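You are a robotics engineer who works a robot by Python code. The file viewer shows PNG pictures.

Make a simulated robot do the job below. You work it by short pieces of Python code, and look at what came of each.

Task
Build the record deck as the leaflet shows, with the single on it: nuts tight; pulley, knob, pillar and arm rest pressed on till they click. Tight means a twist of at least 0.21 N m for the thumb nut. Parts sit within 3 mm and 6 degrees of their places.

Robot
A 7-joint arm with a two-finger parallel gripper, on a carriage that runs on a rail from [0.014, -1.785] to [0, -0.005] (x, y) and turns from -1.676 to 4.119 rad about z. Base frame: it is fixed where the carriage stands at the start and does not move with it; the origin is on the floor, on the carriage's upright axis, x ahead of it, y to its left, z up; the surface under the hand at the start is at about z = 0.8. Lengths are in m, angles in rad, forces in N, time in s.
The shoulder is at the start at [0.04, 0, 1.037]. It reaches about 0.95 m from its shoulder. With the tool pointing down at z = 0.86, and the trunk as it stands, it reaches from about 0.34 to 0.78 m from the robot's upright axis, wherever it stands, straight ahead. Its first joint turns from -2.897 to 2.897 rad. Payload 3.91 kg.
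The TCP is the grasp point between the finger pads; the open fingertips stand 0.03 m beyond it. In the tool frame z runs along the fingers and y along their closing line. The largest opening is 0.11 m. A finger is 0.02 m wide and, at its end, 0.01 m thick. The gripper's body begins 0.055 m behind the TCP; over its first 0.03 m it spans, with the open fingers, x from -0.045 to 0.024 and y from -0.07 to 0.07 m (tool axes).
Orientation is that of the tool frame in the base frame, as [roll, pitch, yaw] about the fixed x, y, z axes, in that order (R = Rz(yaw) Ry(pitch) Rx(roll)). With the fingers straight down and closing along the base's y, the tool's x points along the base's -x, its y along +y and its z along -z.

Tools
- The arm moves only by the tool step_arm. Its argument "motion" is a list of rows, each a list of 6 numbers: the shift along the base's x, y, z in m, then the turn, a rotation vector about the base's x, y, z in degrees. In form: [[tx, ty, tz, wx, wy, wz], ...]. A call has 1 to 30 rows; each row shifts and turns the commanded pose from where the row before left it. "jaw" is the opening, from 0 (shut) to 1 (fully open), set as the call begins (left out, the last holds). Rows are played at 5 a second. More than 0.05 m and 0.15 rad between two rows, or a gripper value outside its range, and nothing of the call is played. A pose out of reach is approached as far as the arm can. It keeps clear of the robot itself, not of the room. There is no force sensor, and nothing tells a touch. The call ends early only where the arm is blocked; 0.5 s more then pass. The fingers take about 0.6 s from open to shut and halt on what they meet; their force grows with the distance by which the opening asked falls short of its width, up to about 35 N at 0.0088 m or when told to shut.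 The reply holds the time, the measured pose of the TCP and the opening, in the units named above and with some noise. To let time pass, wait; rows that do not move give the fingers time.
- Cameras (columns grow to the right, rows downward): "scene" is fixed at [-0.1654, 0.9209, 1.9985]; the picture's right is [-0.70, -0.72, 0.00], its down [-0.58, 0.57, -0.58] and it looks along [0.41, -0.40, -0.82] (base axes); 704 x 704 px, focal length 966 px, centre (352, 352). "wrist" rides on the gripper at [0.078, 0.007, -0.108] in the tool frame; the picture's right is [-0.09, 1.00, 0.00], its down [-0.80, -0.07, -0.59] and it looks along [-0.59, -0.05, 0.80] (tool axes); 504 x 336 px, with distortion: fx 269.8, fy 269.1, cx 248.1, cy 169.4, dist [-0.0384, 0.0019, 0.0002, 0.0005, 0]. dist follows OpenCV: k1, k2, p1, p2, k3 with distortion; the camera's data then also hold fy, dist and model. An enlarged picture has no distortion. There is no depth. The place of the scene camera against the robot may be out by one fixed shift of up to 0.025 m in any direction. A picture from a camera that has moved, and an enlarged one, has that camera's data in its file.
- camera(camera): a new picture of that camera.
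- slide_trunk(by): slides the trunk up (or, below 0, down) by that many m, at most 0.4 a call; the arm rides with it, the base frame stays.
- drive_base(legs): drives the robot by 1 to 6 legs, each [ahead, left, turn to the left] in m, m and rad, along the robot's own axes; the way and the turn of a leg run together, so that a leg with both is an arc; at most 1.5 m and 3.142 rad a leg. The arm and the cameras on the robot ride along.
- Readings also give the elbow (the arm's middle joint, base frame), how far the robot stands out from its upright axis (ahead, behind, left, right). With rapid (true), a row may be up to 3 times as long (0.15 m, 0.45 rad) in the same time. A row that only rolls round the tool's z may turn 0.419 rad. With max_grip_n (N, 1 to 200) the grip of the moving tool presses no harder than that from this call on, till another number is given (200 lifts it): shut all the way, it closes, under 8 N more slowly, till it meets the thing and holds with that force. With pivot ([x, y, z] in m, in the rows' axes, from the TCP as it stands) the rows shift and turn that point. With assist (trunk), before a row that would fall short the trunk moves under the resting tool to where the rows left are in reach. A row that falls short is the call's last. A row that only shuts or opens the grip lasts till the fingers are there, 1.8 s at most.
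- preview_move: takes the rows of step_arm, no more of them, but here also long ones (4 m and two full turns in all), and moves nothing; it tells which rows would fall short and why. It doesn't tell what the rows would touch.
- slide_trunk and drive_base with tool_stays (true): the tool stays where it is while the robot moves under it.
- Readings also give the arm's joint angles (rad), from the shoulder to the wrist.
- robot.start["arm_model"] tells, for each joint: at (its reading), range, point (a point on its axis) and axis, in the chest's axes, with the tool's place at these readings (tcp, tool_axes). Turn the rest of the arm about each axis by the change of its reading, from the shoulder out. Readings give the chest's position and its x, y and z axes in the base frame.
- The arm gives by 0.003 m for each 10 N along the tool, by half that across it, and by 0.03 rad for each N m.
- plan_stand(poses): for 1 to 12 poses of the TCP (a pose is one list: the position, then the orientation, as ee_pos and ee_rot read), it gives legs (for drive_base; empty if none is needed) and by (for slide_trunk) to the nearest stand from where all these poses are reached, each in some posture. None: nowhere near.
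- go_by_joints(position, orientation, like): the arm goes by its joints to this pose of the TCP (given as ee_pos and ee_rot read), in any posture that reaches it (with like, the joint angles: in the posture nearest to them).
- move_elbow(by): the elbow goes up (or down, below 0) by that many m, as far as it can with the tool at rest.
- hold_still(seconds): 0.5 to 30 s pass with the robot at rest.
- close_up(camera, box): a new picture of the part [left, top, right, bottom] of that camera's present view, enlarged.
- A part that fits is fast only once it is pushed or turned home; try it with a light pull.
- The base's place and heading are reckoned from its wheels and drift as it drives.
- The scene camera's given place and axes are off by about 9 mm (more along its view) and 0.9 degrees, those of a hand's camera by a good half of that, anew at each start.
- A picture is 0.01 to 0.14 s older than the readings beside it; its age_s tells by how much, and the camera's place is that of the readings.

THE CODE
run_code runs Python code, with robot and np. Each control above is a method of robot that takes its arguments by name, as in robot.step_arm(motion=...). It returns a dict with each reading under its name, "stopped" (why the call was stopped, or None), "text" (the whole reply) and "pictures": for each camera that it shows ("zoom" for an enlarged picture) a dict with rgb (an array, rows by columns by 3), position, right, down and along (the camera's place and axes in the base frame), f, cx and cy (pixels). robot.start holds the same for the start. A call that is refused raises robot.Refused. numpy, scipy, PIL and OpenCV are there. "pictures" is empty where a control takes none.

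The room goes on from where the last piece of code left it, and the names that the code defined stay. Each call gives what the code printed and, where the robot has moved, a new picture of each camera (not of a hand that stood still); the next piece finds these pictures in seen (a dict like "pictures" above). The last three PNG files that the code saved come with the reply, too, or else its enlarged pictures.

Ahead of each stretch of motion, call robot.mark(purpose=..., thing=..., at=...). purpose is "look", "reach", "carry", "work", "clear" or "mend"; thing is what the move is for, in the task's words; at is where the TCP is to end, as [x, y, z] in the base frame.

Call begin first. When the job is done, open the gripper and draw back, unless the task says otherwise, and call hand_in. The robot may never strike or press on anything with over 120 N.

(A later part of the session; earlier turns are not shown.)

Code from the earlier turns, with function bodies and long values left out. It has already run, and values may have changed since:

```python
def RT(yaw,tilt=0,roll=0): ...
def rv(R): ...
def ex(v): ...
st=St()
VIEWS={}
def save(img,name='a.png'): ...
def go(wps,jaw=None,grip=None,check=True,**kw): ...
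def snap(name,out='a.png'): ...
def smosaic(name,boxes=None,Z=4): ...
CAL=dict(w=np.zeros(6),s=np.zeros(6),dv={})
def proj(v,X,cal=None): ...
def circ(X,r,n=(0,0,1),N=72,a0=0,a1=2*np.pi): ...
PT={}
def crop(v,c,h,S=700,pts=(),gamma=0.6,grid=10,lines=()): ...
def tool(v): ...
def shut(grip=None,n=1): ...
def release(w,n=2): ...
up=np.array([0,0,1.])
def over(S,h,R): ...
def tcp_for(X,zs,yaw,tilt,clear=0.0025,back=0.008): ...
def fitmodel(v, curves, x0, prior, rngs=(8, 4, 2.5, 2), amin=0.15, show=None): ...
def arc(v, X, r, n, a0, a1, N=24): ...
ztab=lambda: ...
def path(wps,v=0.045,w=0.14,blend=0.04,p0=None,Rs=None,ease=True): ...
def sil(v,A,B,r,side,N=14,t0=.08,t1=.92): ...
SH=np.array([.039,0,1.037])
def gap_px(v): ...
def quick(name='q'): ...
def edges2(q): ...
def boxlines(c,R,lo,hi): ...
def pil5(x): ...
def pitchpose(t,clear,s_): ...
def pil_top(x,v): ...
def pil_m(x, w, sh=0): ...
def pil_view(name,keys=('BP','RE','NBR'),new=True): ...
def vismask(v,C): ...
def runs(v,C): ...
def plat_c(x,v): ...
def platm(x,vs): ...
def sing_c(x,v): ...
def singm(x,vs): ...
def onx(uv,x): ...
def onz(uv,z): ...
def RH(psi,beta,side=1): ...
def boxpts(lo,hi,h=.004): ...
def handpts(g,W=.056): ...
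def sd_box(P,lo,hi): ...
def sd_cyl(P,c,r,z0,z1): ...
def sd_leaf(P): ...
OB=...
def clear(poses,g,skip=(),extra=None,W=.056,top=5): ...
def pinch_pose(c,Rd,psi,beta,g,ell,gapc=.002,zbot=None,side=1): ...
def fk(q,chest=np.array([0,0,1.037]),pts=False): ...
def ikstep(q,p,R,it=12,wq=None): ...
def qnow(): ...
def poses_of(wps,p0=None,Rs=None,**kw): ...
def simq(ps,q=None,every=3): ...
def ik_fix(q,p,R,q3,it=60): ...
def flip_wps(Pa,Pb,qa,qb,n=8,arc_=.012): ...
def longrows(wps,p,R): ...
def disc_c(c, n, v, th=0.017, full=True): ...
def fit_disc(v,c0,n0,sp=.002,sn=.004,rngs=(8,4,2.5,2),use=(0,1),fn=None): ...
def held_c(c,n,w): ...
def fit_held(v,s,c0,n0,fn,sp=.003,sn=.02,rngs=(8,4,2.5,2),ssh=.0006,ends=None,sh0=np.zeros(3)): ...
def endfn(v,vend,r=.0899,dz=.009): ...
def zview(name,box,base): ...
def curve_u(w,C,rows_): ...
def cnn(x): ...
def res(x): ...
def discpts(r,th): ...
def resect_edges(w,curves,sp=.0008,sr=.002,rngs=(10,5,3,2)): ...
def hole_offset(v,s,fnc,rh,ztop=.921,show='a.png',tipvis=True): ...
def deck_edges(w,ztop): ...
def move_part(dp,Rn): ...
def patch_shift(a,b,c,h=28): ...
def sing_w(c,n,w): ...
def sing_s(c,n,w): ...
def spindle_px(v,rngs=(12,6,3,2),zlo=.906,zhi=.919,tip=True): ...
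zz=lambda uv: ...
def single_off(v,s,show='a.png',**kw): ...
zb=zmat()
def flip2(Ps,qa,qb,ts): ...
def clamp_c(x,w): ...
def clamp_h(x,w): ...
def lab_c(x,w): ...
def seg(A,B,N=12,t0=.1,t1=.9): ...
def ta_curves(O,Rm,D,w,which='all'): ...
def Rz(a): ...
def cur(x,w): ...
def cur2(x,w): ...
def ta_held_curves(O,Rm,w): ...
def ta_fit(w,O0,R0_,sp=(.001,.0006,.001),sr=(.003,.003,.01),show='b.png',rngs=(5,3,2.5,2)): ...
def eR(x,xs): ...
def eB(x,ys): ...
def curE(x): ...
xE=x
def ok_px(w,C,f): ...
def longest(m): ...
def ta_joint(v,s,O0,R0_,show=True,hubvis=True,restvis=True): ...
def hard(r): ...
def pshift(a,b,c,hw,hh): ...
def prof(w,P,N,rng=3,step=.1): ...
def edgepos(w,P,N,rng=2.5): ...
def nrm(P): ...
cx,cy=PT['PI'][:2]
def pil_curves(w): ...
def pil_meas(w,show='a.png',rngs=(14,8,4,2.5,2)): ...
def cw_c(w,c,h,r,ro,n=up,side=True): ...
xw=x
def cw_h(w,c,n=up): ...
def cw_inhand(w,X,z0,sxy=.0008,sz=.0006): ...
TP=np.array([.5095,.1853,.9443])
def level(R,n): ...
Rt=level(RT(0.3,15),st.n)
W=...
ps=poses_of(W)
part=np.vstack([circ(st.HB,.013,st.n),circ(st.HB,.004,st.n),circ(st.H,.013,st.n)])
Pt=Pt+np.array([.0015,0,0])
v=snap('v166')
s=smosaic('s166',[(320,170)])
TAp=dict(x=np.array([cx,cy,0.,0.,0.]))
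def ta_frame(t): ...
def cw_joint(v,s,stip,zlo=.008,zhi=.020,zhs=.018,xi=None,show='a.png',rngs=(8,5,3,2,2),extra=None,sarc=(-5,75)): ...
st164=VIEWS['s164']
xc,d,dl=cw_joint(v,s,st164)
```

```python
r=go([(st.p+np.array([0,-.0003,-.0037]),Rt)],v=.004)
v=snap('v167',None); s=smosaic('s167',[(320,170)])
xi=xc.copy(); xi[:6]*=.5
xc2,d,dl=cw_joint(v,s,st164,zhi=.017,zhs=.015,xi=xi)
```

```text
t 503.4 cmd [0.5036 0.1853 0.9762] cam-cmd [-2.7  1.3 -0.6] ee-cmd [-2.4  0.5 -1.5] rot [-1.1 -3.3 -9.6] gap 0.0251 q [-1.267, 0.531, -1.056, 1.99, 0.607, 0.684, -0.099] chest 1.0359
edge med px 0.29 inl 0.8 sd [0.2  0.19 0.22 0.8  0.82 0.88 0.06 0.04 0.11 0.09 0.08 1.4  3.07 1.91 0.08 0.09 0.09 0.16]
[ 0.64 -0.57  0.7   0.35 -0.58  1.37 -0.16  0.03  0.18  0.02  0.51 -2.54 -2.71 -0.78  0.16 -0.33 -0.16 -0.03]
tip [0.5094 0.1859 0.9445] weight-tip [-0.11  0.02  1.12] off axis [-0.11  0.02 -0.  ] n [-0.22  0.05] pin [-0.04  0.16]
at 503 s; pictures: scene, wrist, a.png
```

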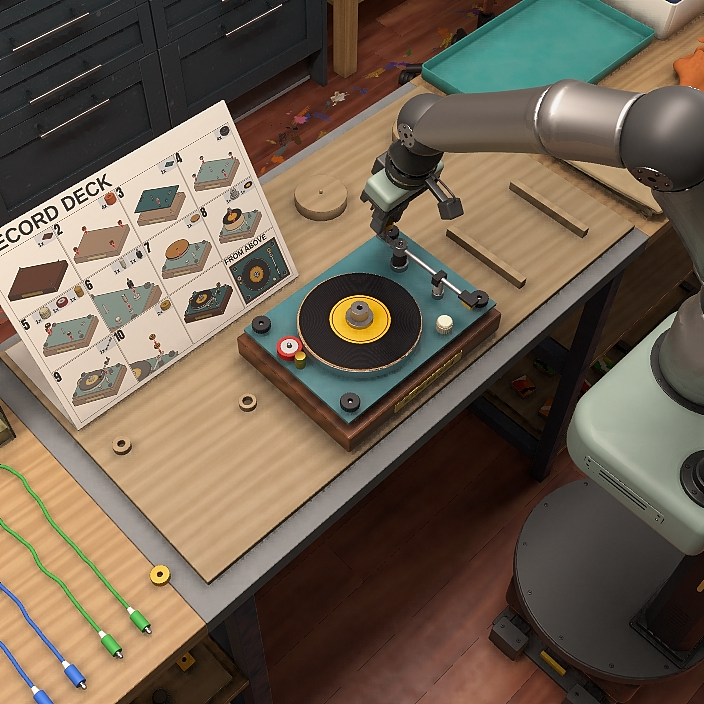

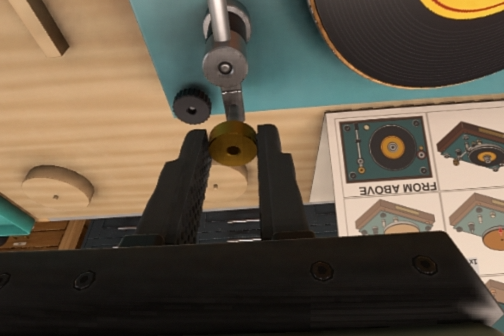

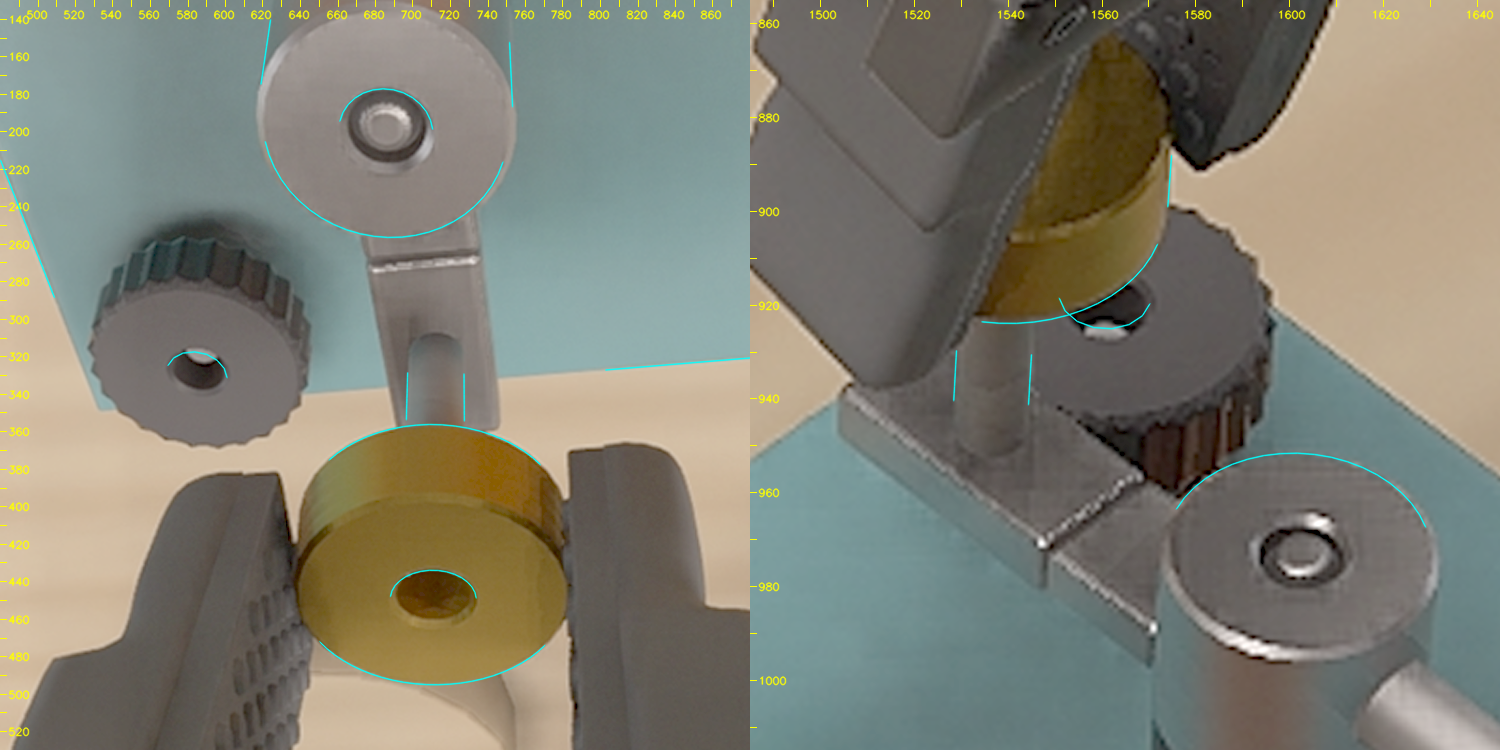

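```python
sref=smosaic('s167b',[(320,170),(380,220)])
r=go([(st.p+np.array([0.0001,.0003,-.0056]),Rt)],v=.002)
v=snap('v168',None); s=smosaic('s168',[(320,170),(380,220)])
def ta_moved(s): print('hub',pshift(sref,s,(1605,975),22,16),'saddle',pshift(sref,s,(1758,1110),36,30),'rest',pshift(sref,s,(1754,1172),30,18))
ta_moved(s)
xi=xc2.copy(); xi[:6]*=.3
xc3,d,dl=cw_joint(v,s,st164,zlo=.007,zhi=.012,zhs=.011,xi=xi)
```

```text
t 504.5 cmd [0.5037 0.1856 0.9706] cam-cmd [-1.9 -0.5 -0.5] ee-cmd [-2.9  0.9  0.3] rot [-0.2 -2.7 -9.7] gap 0.0251 q [-1.26, 0.536, -1.044, 1.995, 0.616, 0.674, -0.103] chest 1.0359
hub (array([-0.28,  0.72], dtype=float32), 0.879) saddle (array([ 1.8 , -0.24], dtype=float32), 0.994) rest (array([0.03, 0.02], dtype=float32), 0.996)
edge med px 0.47 inl 0.74 sd [0.2  0.2  0.23 0.94 0.78 0.85 0.07 0.04 0.12 0.09 0.09 1.39 3.46 1.97 0.1  0.08 0.08 0.19]
[-0.13  1.2   0.02  1.43  0.36  1.25 -0.17  0.03  0.2   0.03  0.55  1.39  0.98 -1.45  0.17  0.06  0.02  0.22]
tip [0.5096 0.1859 0.9448] weight-tip [-0.22  0.32 -5.42] off axis [-0.22  0.32 -0.  ] n [-0.14 -0.07] pin [-0.08 -0.06]
at 505 s; pictures: scene, wrist, a.png
```

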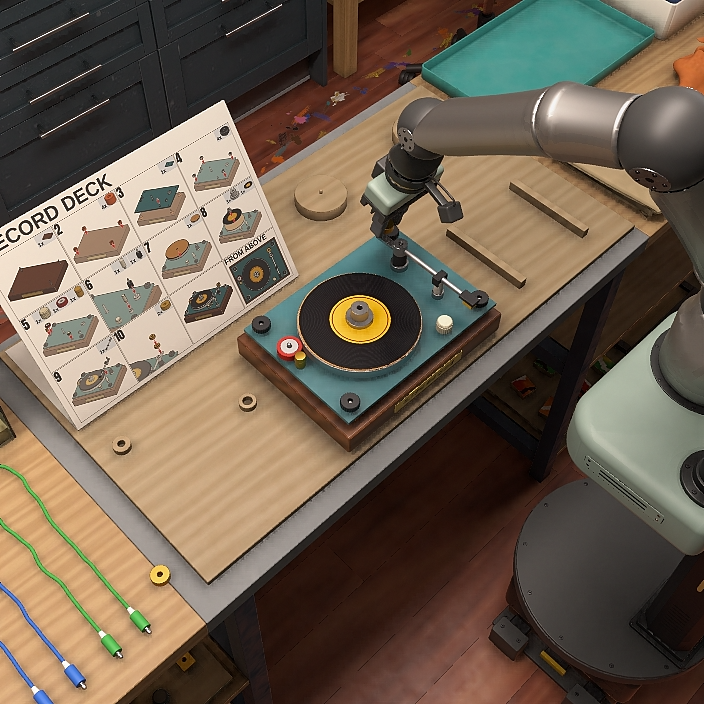

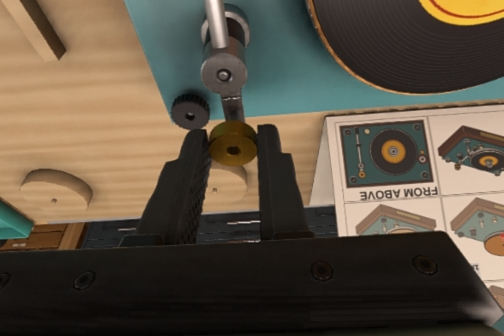

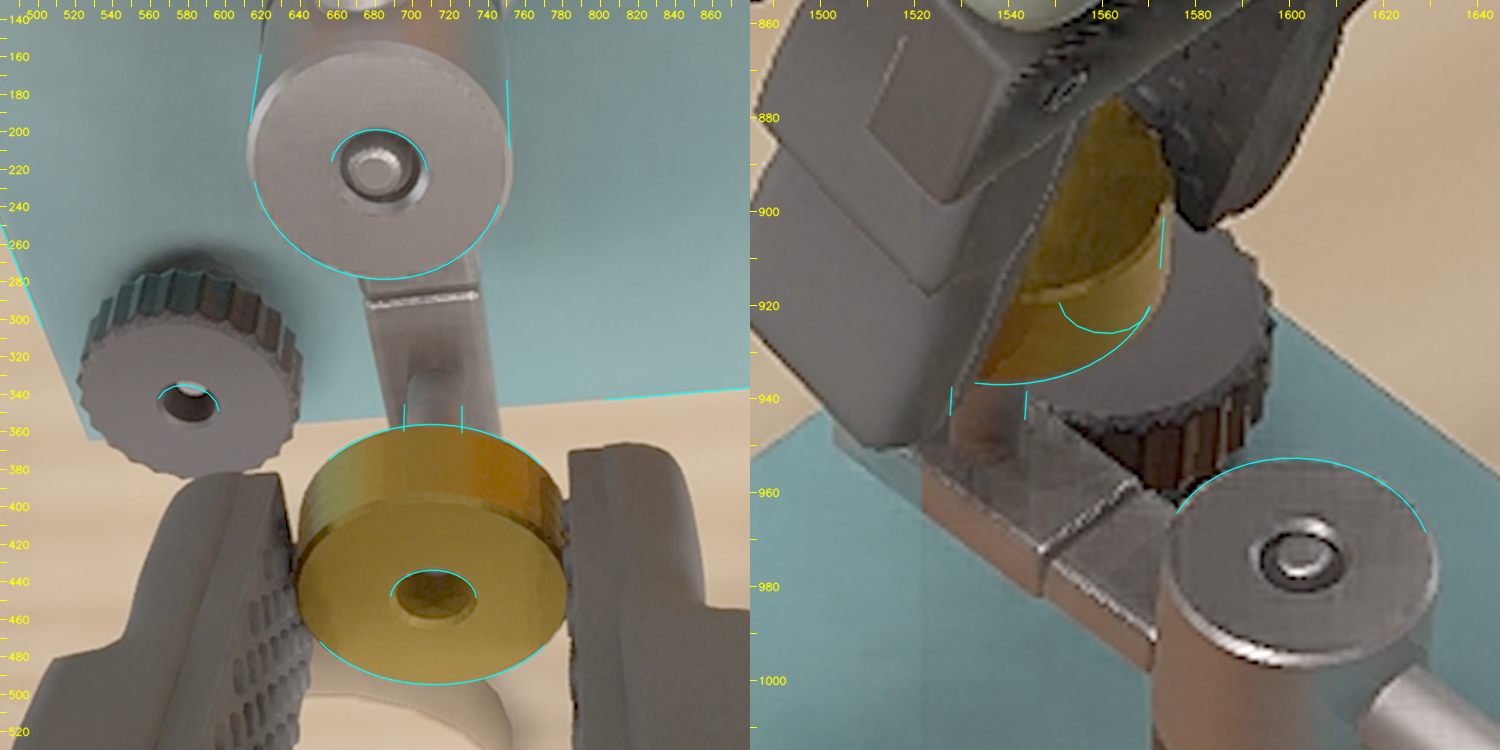

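```python
r=go([(st.p+np.array([.0003,-.0005,-.002]),Rt),(st.p+np.array([.0003,-.0005,-.0180]),Rt)],v=.0035,blend=.001)
v=snap('v169',None); s=smosaic('s169',[(320,170),(380,220)])
ta_moved(s)
xi=xc3.copy(); xi[:6]*=.3
xc4,d,dl=cw_joint(v,s,st164,zlo=.01,zhi=.0,xi=xi)
```

```text
t 506.1 cmd [0.504  0.1851 0.9526] cam-cmd [-0.9 -1.   1. ] ee-cmd [-3.  -0.5 -0.8] rot [-1.1 -3.5 -8.8] gap 0.0251 q [-1.222, 0.553, -0.998, 2.012, 0.649, 0.632, -0.133] chest 1.0359
hub (array([ 1.27, -0.28], dtype=float32), 0.852) saddle (array([ 2.57, -1.1 ], dtype=float32), 0.997) rest (array([0.06, 0.02], dtype=float32), 0.992)
edge med px 0.27 inl 0.83 sd [0.21 0.17 0.18 0.84 0.82 0.83 0.06 0.04 0.1  0.1  0.08 1.9  3.14 1.86 0.1  0.08 0.08 0.15]
[-1.2   1.07  0.01  0.85  0.61  0.74 -0.02  0.02  0.01  0.16 -0.01  1.39 -4.28 -0.21  0.46 -0.03  0.09 -0.1 ]
tip [0.5098 0.1855 0.9444] weight-tip [ -0.44  -0.55 -21.46] off axis [-0.45 -0.45  0.  ] n [-0.17  0.02] pin [-0.01  0.24]
at 506 s; pictures: scene, wrist, a.png
```

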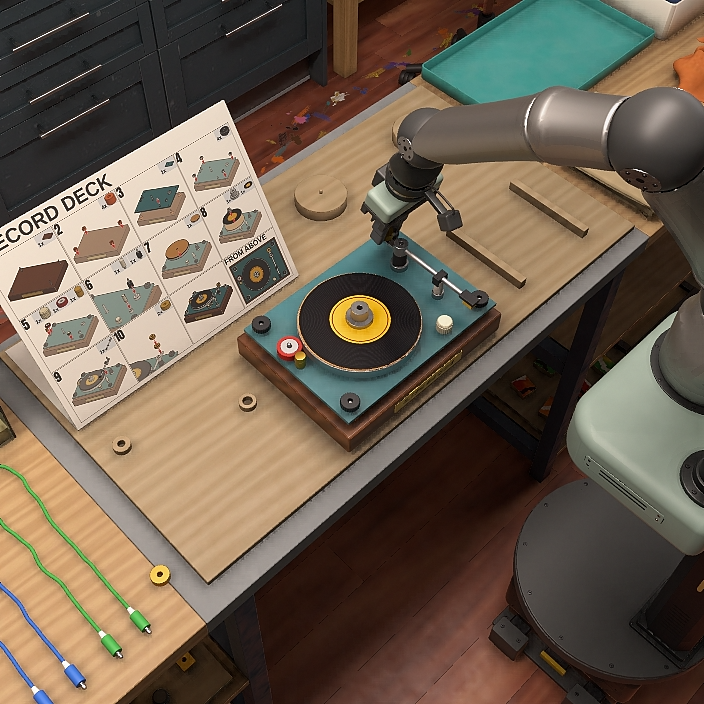

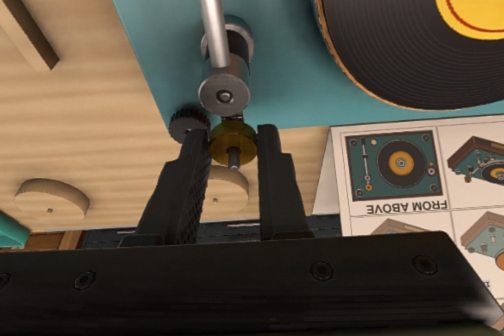

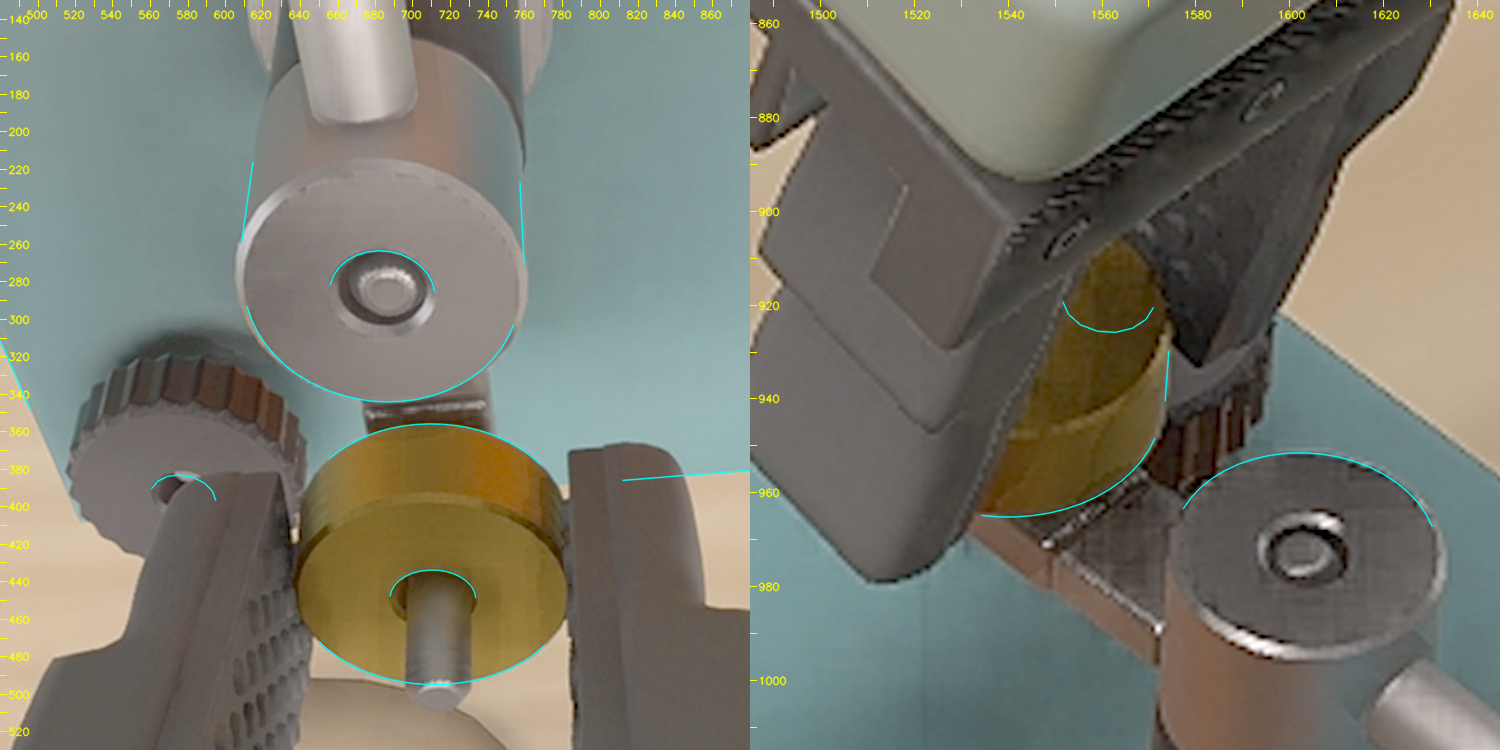

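```python
r=go([(st.p+np.array([.0003,.0002,-.0023]),Rt)],v=.002)
v=snap('v170',None); s=smosaic('s170',[(320,170),(380,220)])
ta_moved(s)
xi=xc4.copy(); xi[:6]*=.5
xc5,d,dl=cw_joint(v,s,st164,zlo=.01,zhi=.0,xi=xi)
X2=PT['cw2'].copy(); OB.pop('cw1'); OB['cw2']=(sd_cyl,X2[:2],.013,.8,.8115); OB['w1']=(sd_cyl,TP[:2],.013,.914,.930)
for yw,tl in ((64,22),(66,25),(66,28)):
    G,Rg=tcp_for(X2,ztab(),yw,tl,clear=.0017,back=.004); print(tl,G,np.linalg.norm(G-.205*Rg[:,2]-SH),np.linalg.norm(G+.03*up-.205*Rg[:,2]-SH),clear([(G,Rg)],.04,top=6))
```

```text
t 506.9 cmd [0.5043 0.1853 0.9503] cam-cmd [-1.6 -0.4 -0.3] ee-cmd [-2.1 -0.8 -0.4] rot [-0.8 -4.  -9.6] gap 0.0251 q [-1.216, 0.559, -0.99, 2.012, 0.654, 0.627, -0.136] chest 1.0359
hub (array([ 1.15, -0.19], dtype=float32), 0.87) saddle (array([ 2.61, -0.95], dtype=float32), 0.997) rest (array([0.05, 0.02], dtype=float32), 0.992)
edge med px 0.26 inl 0.81 sd [0.2  0.16 0.21 0.82 0.79 0.85 0.07 0.04 0.11 0.09 0.08 1.89 3.13 1.86 0.08 0.07 0.08 0.15]
[-0.56  0.45  0.54  0.65  0.26  0.28  0.06  0.06 -0.06 -0.14  0.    1.26 -1.93 -0.35  0.19 -0.15  0.08 -0.09]
tip [0.5095 0.1855 0.9444] weight-tip [  0.1   -0.38 -24.42] off axis [ 0.09 -0.34  0.  ] n [-0.21  0.01] pin [-0.02  0.11]
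22 [0.3553 0.7331 0.8325] 0.7218483876476739 0.721872643973387 f+/table 1.5, f-/table 1.5, f+/cw2 7.0, f-/cw2 7.0, f-/board 11.4, f+/board 32.1
25 [0.3551 0.7319 0.8324] 0.7108762576465856 0.7107150666917897 f+/table 1.5, f-/table 1.5, f+/cw2 7.0, f-/cw2 7.0, f-/board 11.7, f+/board 30.5
28 [0.3546 0.7309 0.8322] 0.7003152199753999 0.6999376698031188 f+/table 1.5, f-/table 1.5, f+/cw2 7.0, f-/cw2 7.0, f-/board 11.2, f+/board 29.6
at 507 s; pictures: scene, wrist, a.png
```

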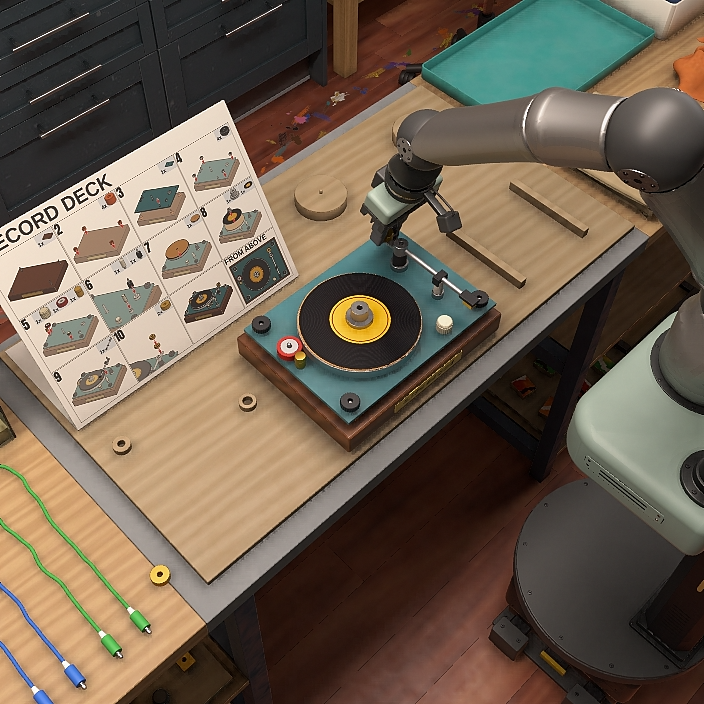

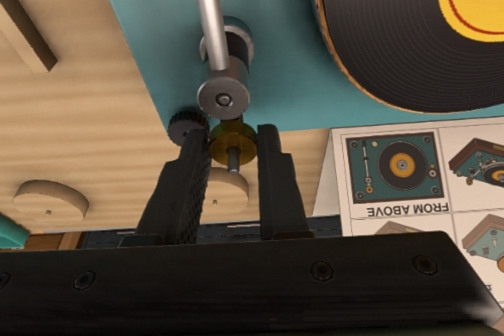

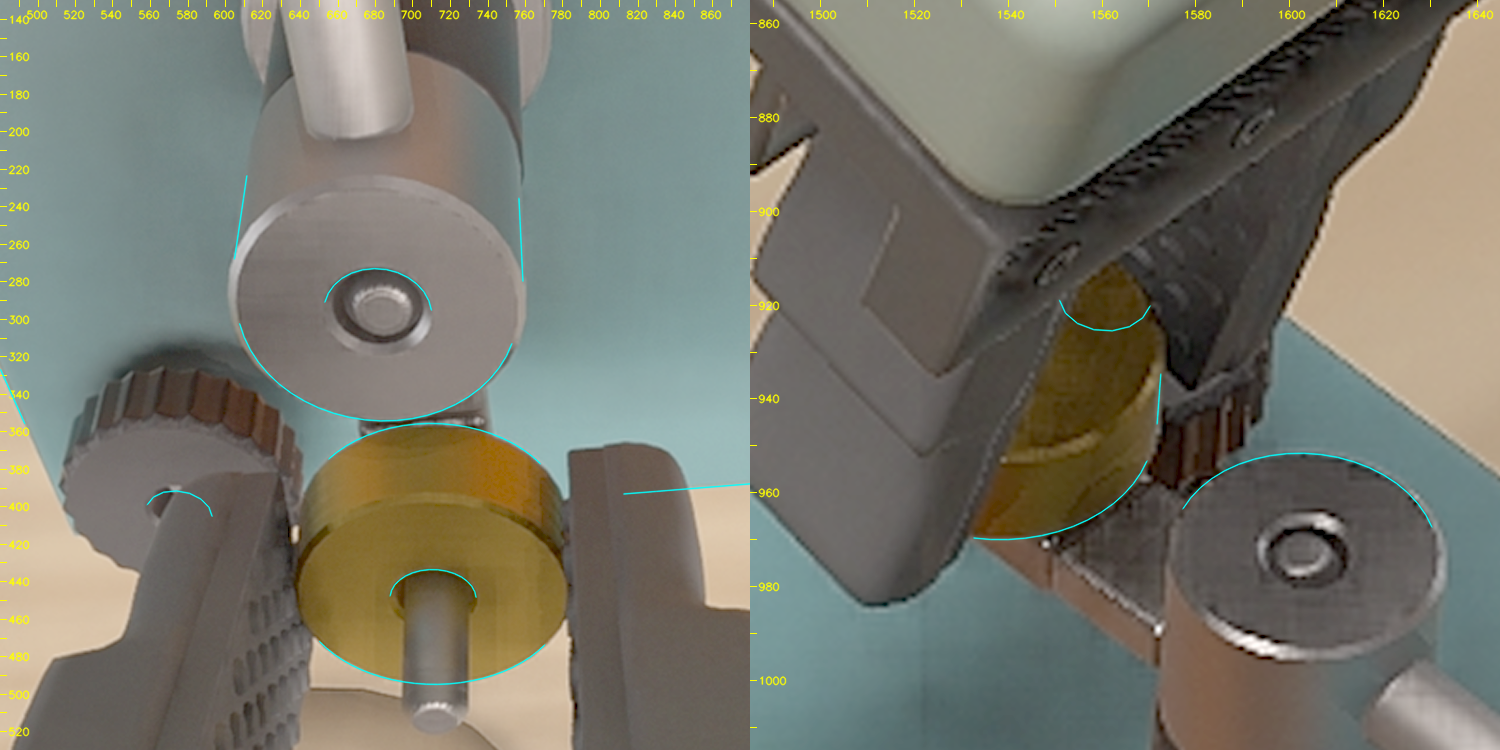

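```python
zt_=ztab(); G,Rg=tcp_for(X2,zt_,66,20,clear=.0017,back=.004); Pl=G-.028*Rg[:,2]
W=[(st.p+np.array([-.003,0,.05]),st.R,.028),(np.array([.43,.47,.985]),RT(42,18)),(Pl-.055*Rg[:,2]+np.array([0,0,.005]),Rg),(Pl,Rg,.02)]
ps=poses_of(W,blend=.025); print(len(ps)); print(clear(ps,.04,top=6)); print(clear(ps[2:],.04,top=8)); q=simq(ps,every=6)
t=robot.preview_move(motion=path(W,blend=.025))['text']; print(t); assert 'every row' in t
robot.mark(purpose='clear',thing='counterweight',at=[float(a) for a in W[0][0]])
r=release(.04); print(r['finger_gap'])
s=smosaic('s171',[(320,170),(380,220)]); ta_moved(s)
v=snap('v171',None)
save(np.hstack([crop(v,(700,380),200,S=750,gamma=.45),crop(s,(1660,1020),170,S=750,gamma=.55)]),'a.png')
```

```text
19
f-/w1 9.9@0, f+/w1 10.4@0, f-/ta_pin 16.9@0, f+/ta_pin 17.1@0, f-/board 17.8@18, f-/ta_tail 20.9@0
f-/board 17.8@16, f-/cw2 22.3@16, f+/cw2 22.3@16, f+/table 27.8@16, f-/table 27.8@16, f-/ta_pin 28.5@0, f+/board 32.4@16, f-/pillar 37.5@0
0 [0.503 0.185 0.965] [-1.23  0.54 -1.02  1.99  0.63  0.67 -0.12] dq 0.04 err 0.0 elbow [0.14 0.19 1.35]
6 [0.449 0.395 0.989] [-1.42  0.58 -0.85  1.76  0.58  0.74 -0.2 ] dq 0.06 err 0.0 elbow [0.1  0.22 1.34]
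12 [0.37  0.637 0.936] [-1.42  0.93 -0.61  1.19  0.62  0.85 -0.27] dq 0.13 err 0.0 elbow [0.11 0.32 1.24]
18 [0.352 0.725 0.859] [-1.35  1.25 -0.56  0.72  0.63  0.93 -0.21] dq 0.01 err 0.0 elbow [0.14 0.36 1.13]
every row is in reach
0.0401
hub (array([ 1.19, -0.16], dtype=float32), 0.848) saddle (array([ 2.63, -0.98], dtype=float32), 0.997) rest (array([0.05, 0.02], dtype=float32), 0.992)
at 508 s; pictures: scene, wrist, a.png
```

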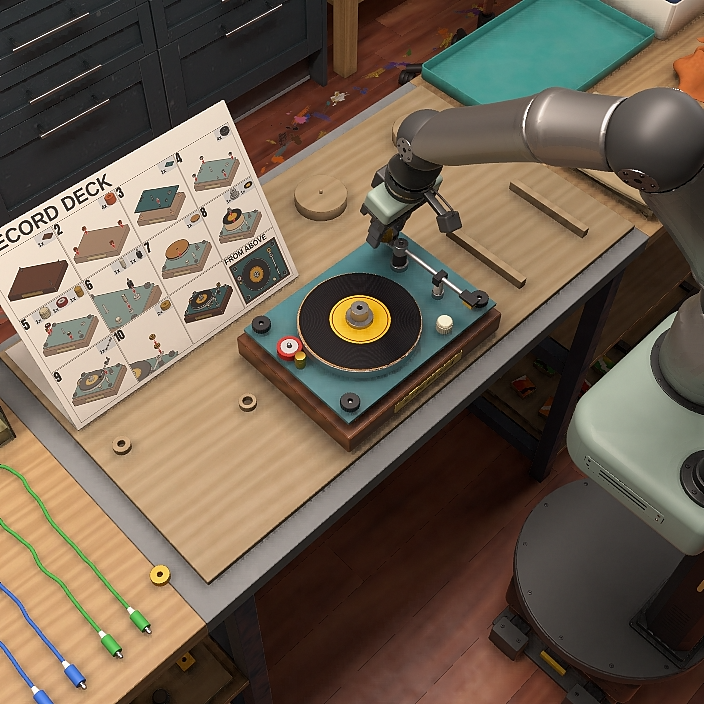

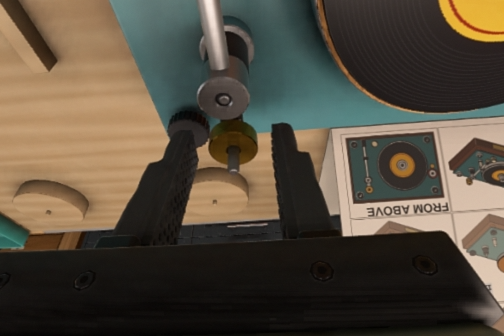

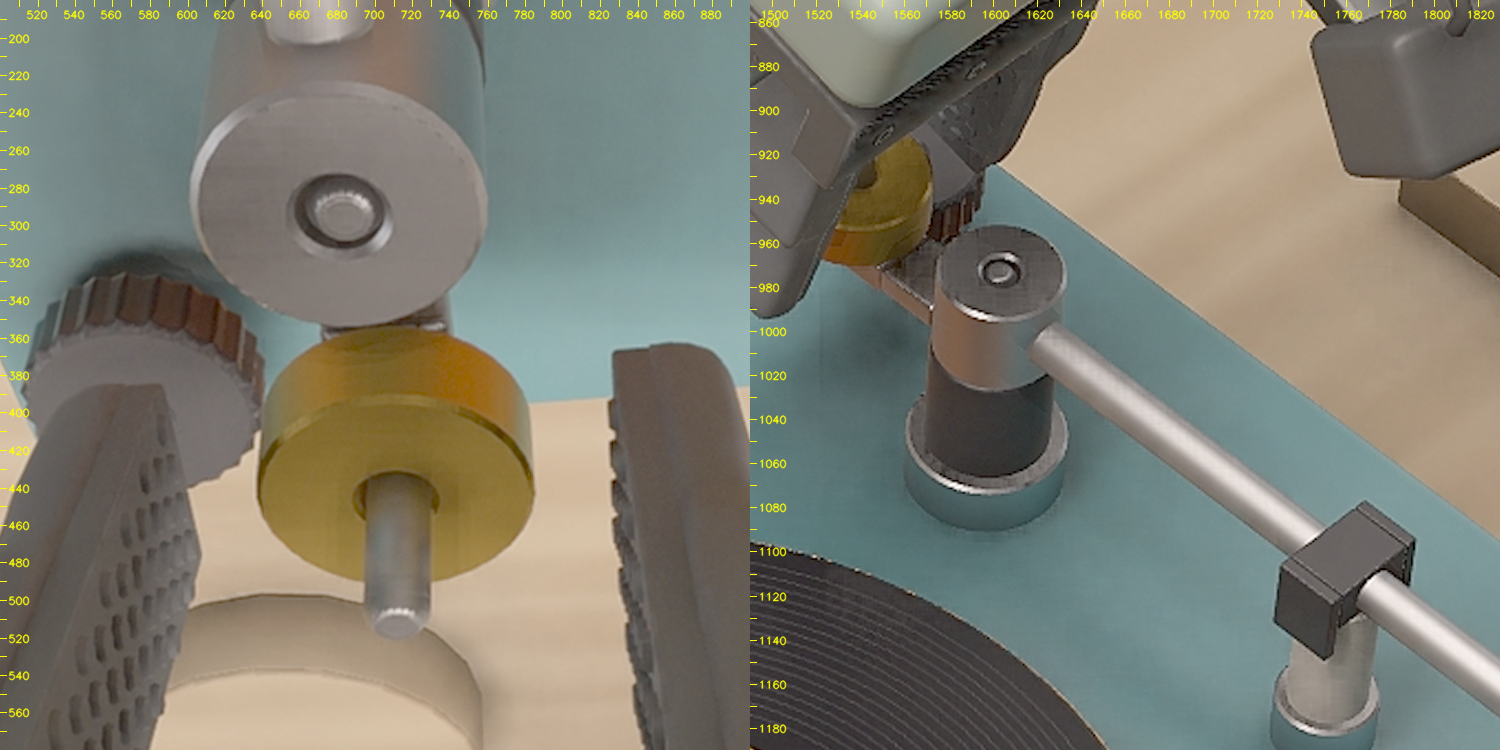

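```python
robot.mark(purpose='reach',thing='counterweight',at=[float(a) for a in G])
r=go(W,blend=.025)
v=snap('v172'); s=smosaic('s172',[(320,170),(380,220)]); st172=s
x0=np.array([X2[0],X2[1]])
x=fitmodel(v,lambda x:cw_c(v,np.r_[x[:2],zt_],.0098,.013,.004),x0,lambda x:(x-x0)/.003,rngs=(14,8,4,2,2),amin=.08); print(np.round(x,4)); xw=x
save(np.hstack([crop(v,(706,350),90,S=600,lines=[proj(v,c) for c in cw_c(v,np.r_[x[:2],zt_],.0098,.013,.004)],gamma=.5),crop(s,(1660,1020),170,S=600,gamma=.6)]),'b.png')
p,R=tool(v); print(p-st.p)
```

```text
t 511.9 cmd [0.352  0.7249 0.8589] cam-cmd [-3.3  0.1 -0.1] ee-cmd [-3.5  0.8 -2. ] rot [  4.6  -0.6 -11. ] gap 0.0401 q [-1.356, 1.241, -0.552, 0.738, 0.621, 0.915, -0.201] chest 1.0357
edge med px 0.38 inl 0.89 sd [0.03 0.04]
[0.3593 0.741 ]
[-0.0033  0.0001 -0.0001]
at 512 s; pictures: scene, wrist, a.png, b.png
```

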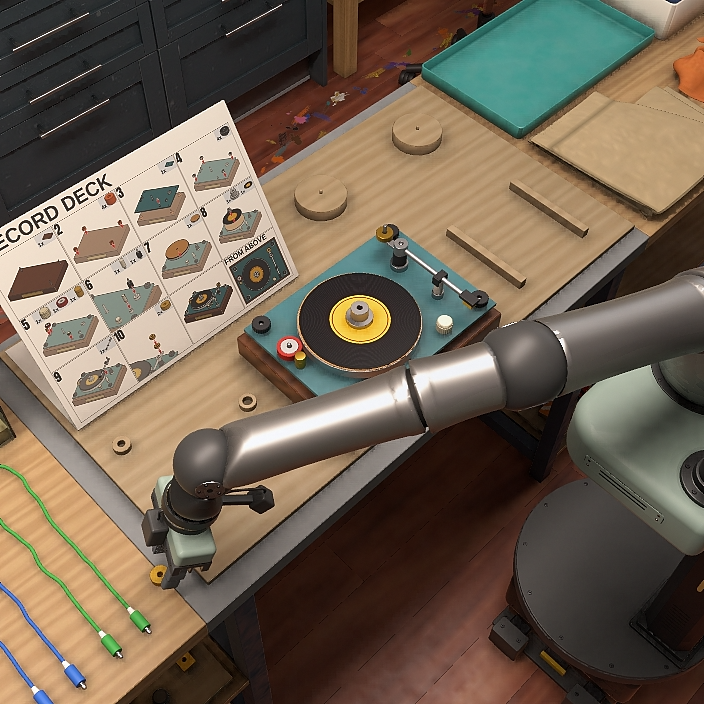

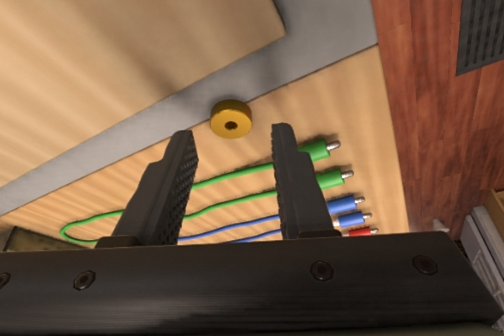

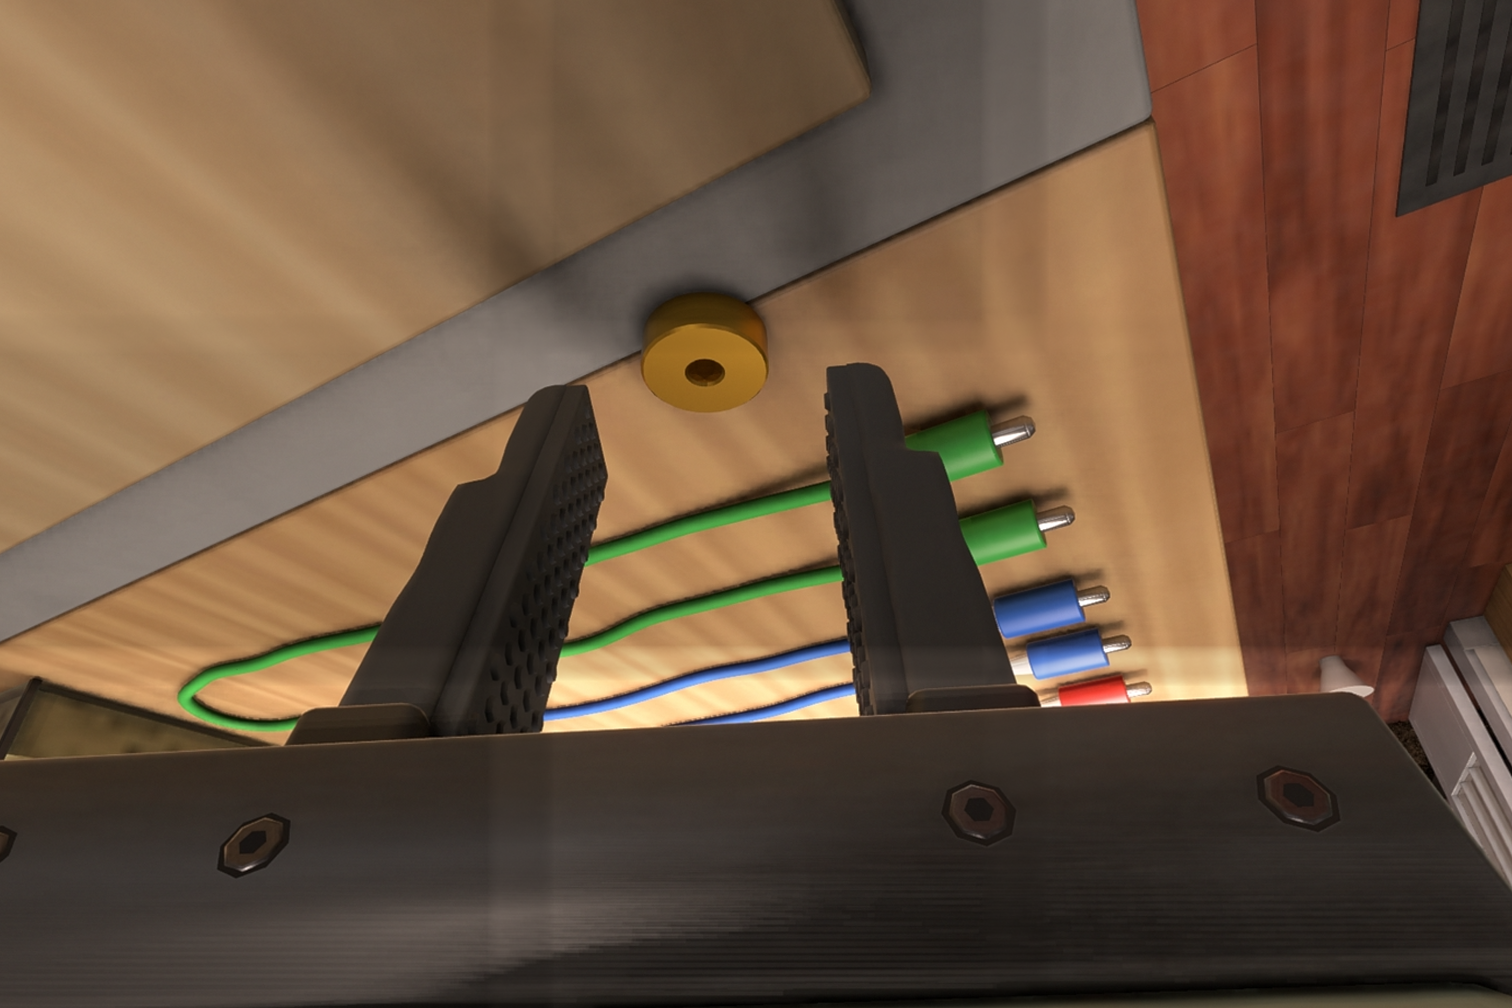

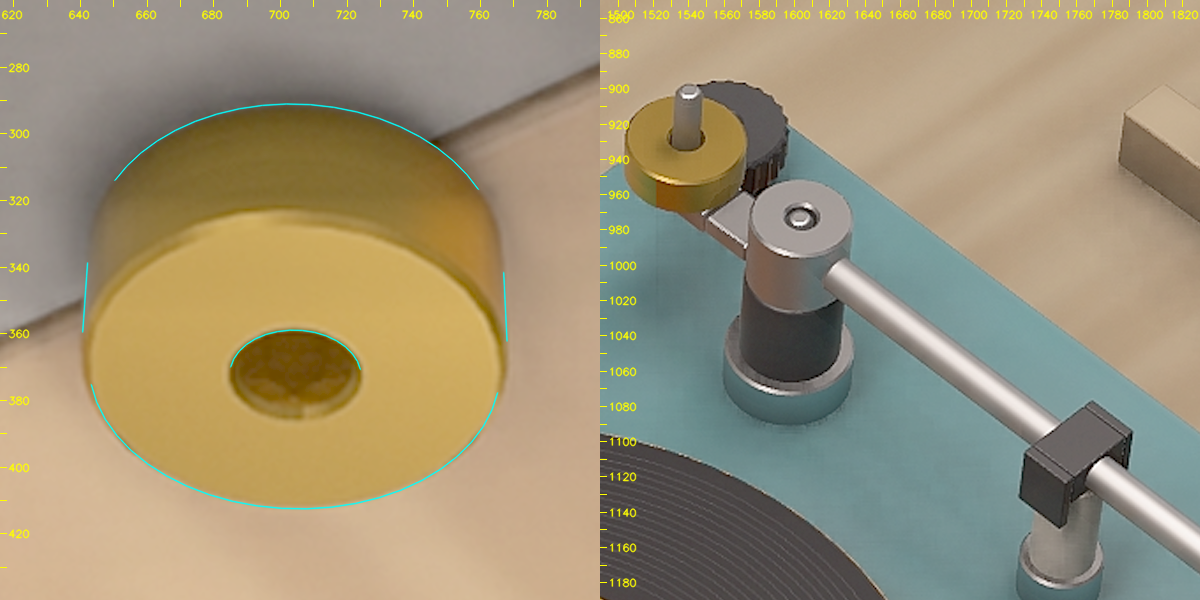

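```python
e=p-st.p
G,Rg=tcp_for(np.r_[xw[:2],0],zt_,66,20,clear=.0016,back=.005); G=G-Rg@np.array([0,-.0003,0])
r=go([(G-e,Rg)],v=.012)
r=shut(25)
v=snap('v173',None)
cw_inhand(v,xw,zt_)
```

```text
t 513.2 cmd [0.3592 0.734  0.8325] cam-cmd [-2.5  0.5 -0.2] ee-cmd [-2.6  0.3 -0.4] rot [  4.8  -0.3 -11.4] gap 0.0401 q [-1.316, 1.333, -0.546, 0.604, 0.616, 0.939, -0.166] chest 1.0358
t 514.2 cmd [0.3592 0.734  0.8325] cam-cmd [-3.1  1.1 -0.2] ee-cmd [-3.3  1.2  0.1] rot [  5.7   0.3 -11.2] gap 0.0247 q [-1.316, 1.335, -0.546, 0.602, 0.616, 0.939, -0.164] chest 1.0358
edge med px 0.24 inl 0.98 sd [0.09 0.14 0.13]
moved [ 0.05  0.28 -1.14]
[ 0.0045 -0.0005  0.0324] [-0.3467  0.0026 -0.938 ]
at 514 s; pictures: scene, wrist, a.png
```

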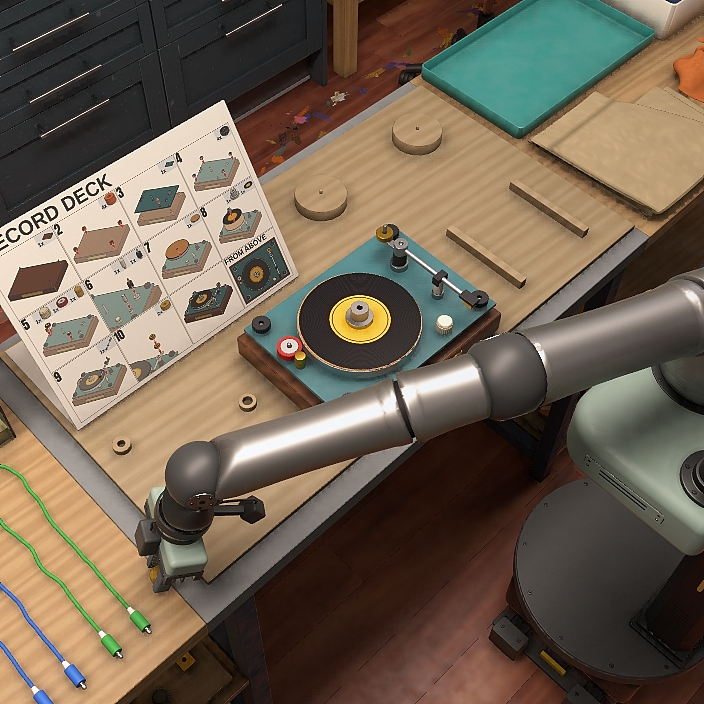

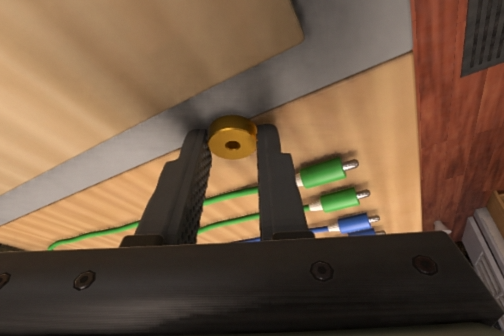

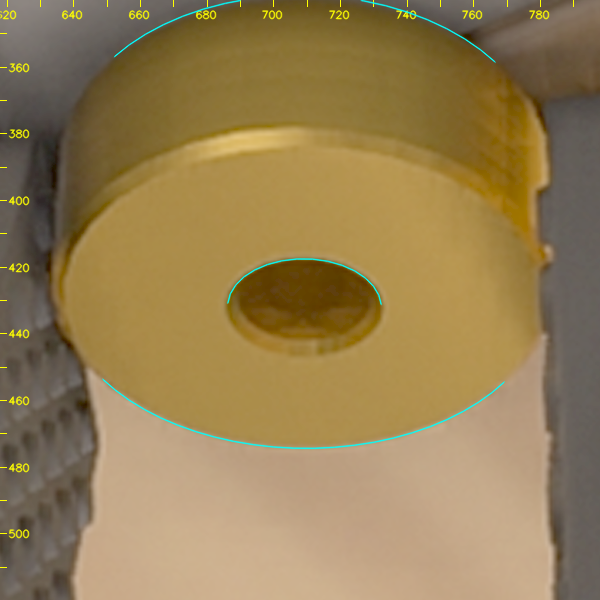

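```python
TP=np.array([.5095,.1855,.9444])
Rt=level(RT(0.3,20),st.n); print(np.degrees(rv(Rt@RT(0,20).T)))
Pt=over(TP,.0035,Rt)+np.array([.0016,-.0003,0]); print(Pt)
W=[(st.p+np.array([-.003,-.01,.075]),st.R),(np.array([.42,.53,.99]),RT(48,20)),(Pt+np.array([-.004,.02,.022]),Rt),(Pt,Rt,.011)]
ps=poses_of(W); print(len(ps))
part=np.vstack([circ(st.HB,.013,st.n),circ(st.HB,.004,st.n),circ(st.H,.013,st.n)])
print(clear(ps[1:],.025,skip=('cw2',),extra=part,top=8)); print(clear(ps[1:-4],.025,skip=('cw2',),extra=part,top=5)); print(clear([(over(TP,-.0145,Rt),Rt)],.025,top=6)); q=simq(ps,every=6)
robot.mark(purpose='carry',thing='counterweight',at=[float(a) for a in over(TP,-.0145,Rt)])
r=go(W)
v=snap('v174',None); s=smosaic('s174',[(320,170),(380,220)]); sref=s
save(np.hstack([crop(v,(690,330),200,S=750,gamma=.45),crop(s,(1565,935),80,S=750,gamma=.55)]),'b.png')
```

```text
[ 0.1518 -0.2875  0.3   ]
[0.5041 0.1855 0.9799]
19
part/ta_pin 2.9@17, f-/ta_pin 11.3@16, f+/ta_pin 11.9@17, part/w1 17.9@17, part/pillar 19.7@17, f-/w1 20.3@17, f+/w1 20.4@17, part/ta_tail 26.9@17
part/ta_pin 21.8@13, f-/ta_pin 24.2@13, part/w1 35.9@13, part/pillar 36.6@13, f-/w1 38.3@13
f-/w1 2.4, f+/w1 3.0, f-/ta_pin 8.9, f+/ta_pin 10.1, f-/ta_tail 13.3, f+/ta_tail 14.0
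0 [0.358 0.731 0.856] [-1.32  1.29 -0.55  0.63  0.61  0.96 -0.18] dq 0.04 err 0.0 elbow [0.15 0.36 1.11]
6 [0.419 0.531 0.986] [-1.41  0.72 -0.69  1.47  0.58  0.79 -0.26] dq 0.10 err 0.0 elbow [0.11 0.27 1.3 ]
12 [0.482 0.277 0.999] [-1.42  0.5  -1.02  1.94  0.53  0.64 -0.03] dq 0.06 err 0.0 elbow [0.1  0.19 1.36]
18 [0.504 0.186 0.98 ] [-1.29  0.49 -1.04  2.03  0.57  0.57 -0.07] dq 0.01 err 0.0 elbow [0.13 0.18 1.36]
t 518.4 cmd [0.5041 0.1855 0.9799] cam-cmd [-2.8 -0.3  0.8] ee-cmd [-2.4  0.2  0.1] rot [ 4.  -5.5 -7.3] gap 0.0247 q [-1.323, 0.503, -1.084, 2.042, 0.609, 0.572, -0.098] chest 1.0371
at 518 s; pictures: scene, wrist, b.png
```

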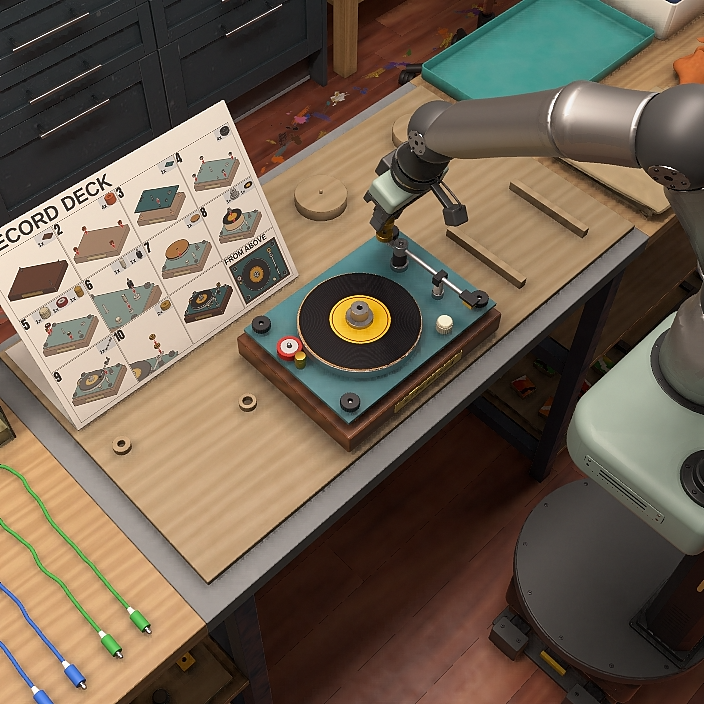

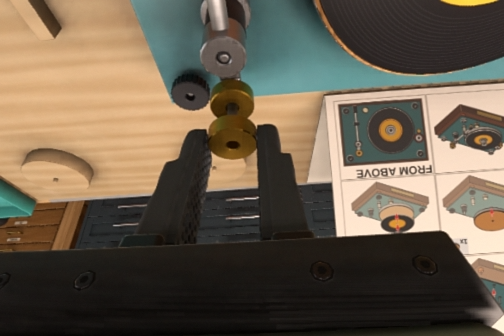

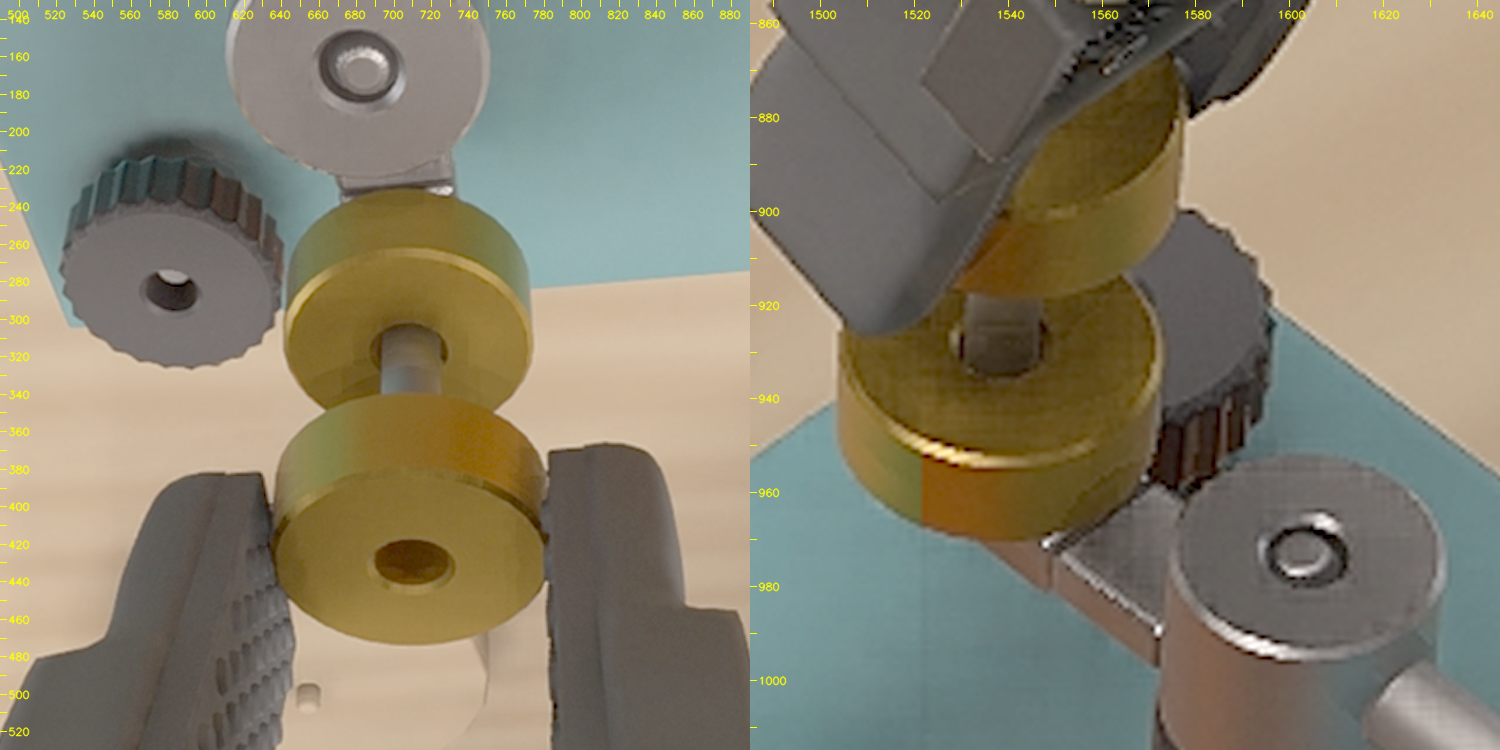

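```python
xi=np.zeros(18); xi[9:14]=xc5[9:14]
xd,d,dl=cw_joint(v,s,st172,zlo=.0165,zhi=.0215,zhs=.0205,xi=xi)
print('held shift',pshift(VIEWS['v173'],v,(708,430),30,20))
```

```text
edge med px 0.25 inl 0.85 sd [0.18 0.18 0.19 0.83 0.78 0.82 0.06 0.04 0.1  0.09 0.08 1.3  3.17 1.93 0.09 0.07 0.08 0.14]
[ 0.    0.43  0.19  1.01  0.93  0.82 -0.1  -0.03  0.16 -0.36 -0.03  1.92 -4.32 -0.93  0.26 -0.21 -0.06 -0.06]
tip [0.5091 0.1855 0.9445] weight-tip [-0.51  0.05  4.19] off axis [-0.51  0.04 -0.  ] n [-0.26 -0.28] pin [-0.05  0.25]
held shift (array([ 0.79, -0.62], dtype=float32), 0.89)
at 518 s; pictures: a.png
```

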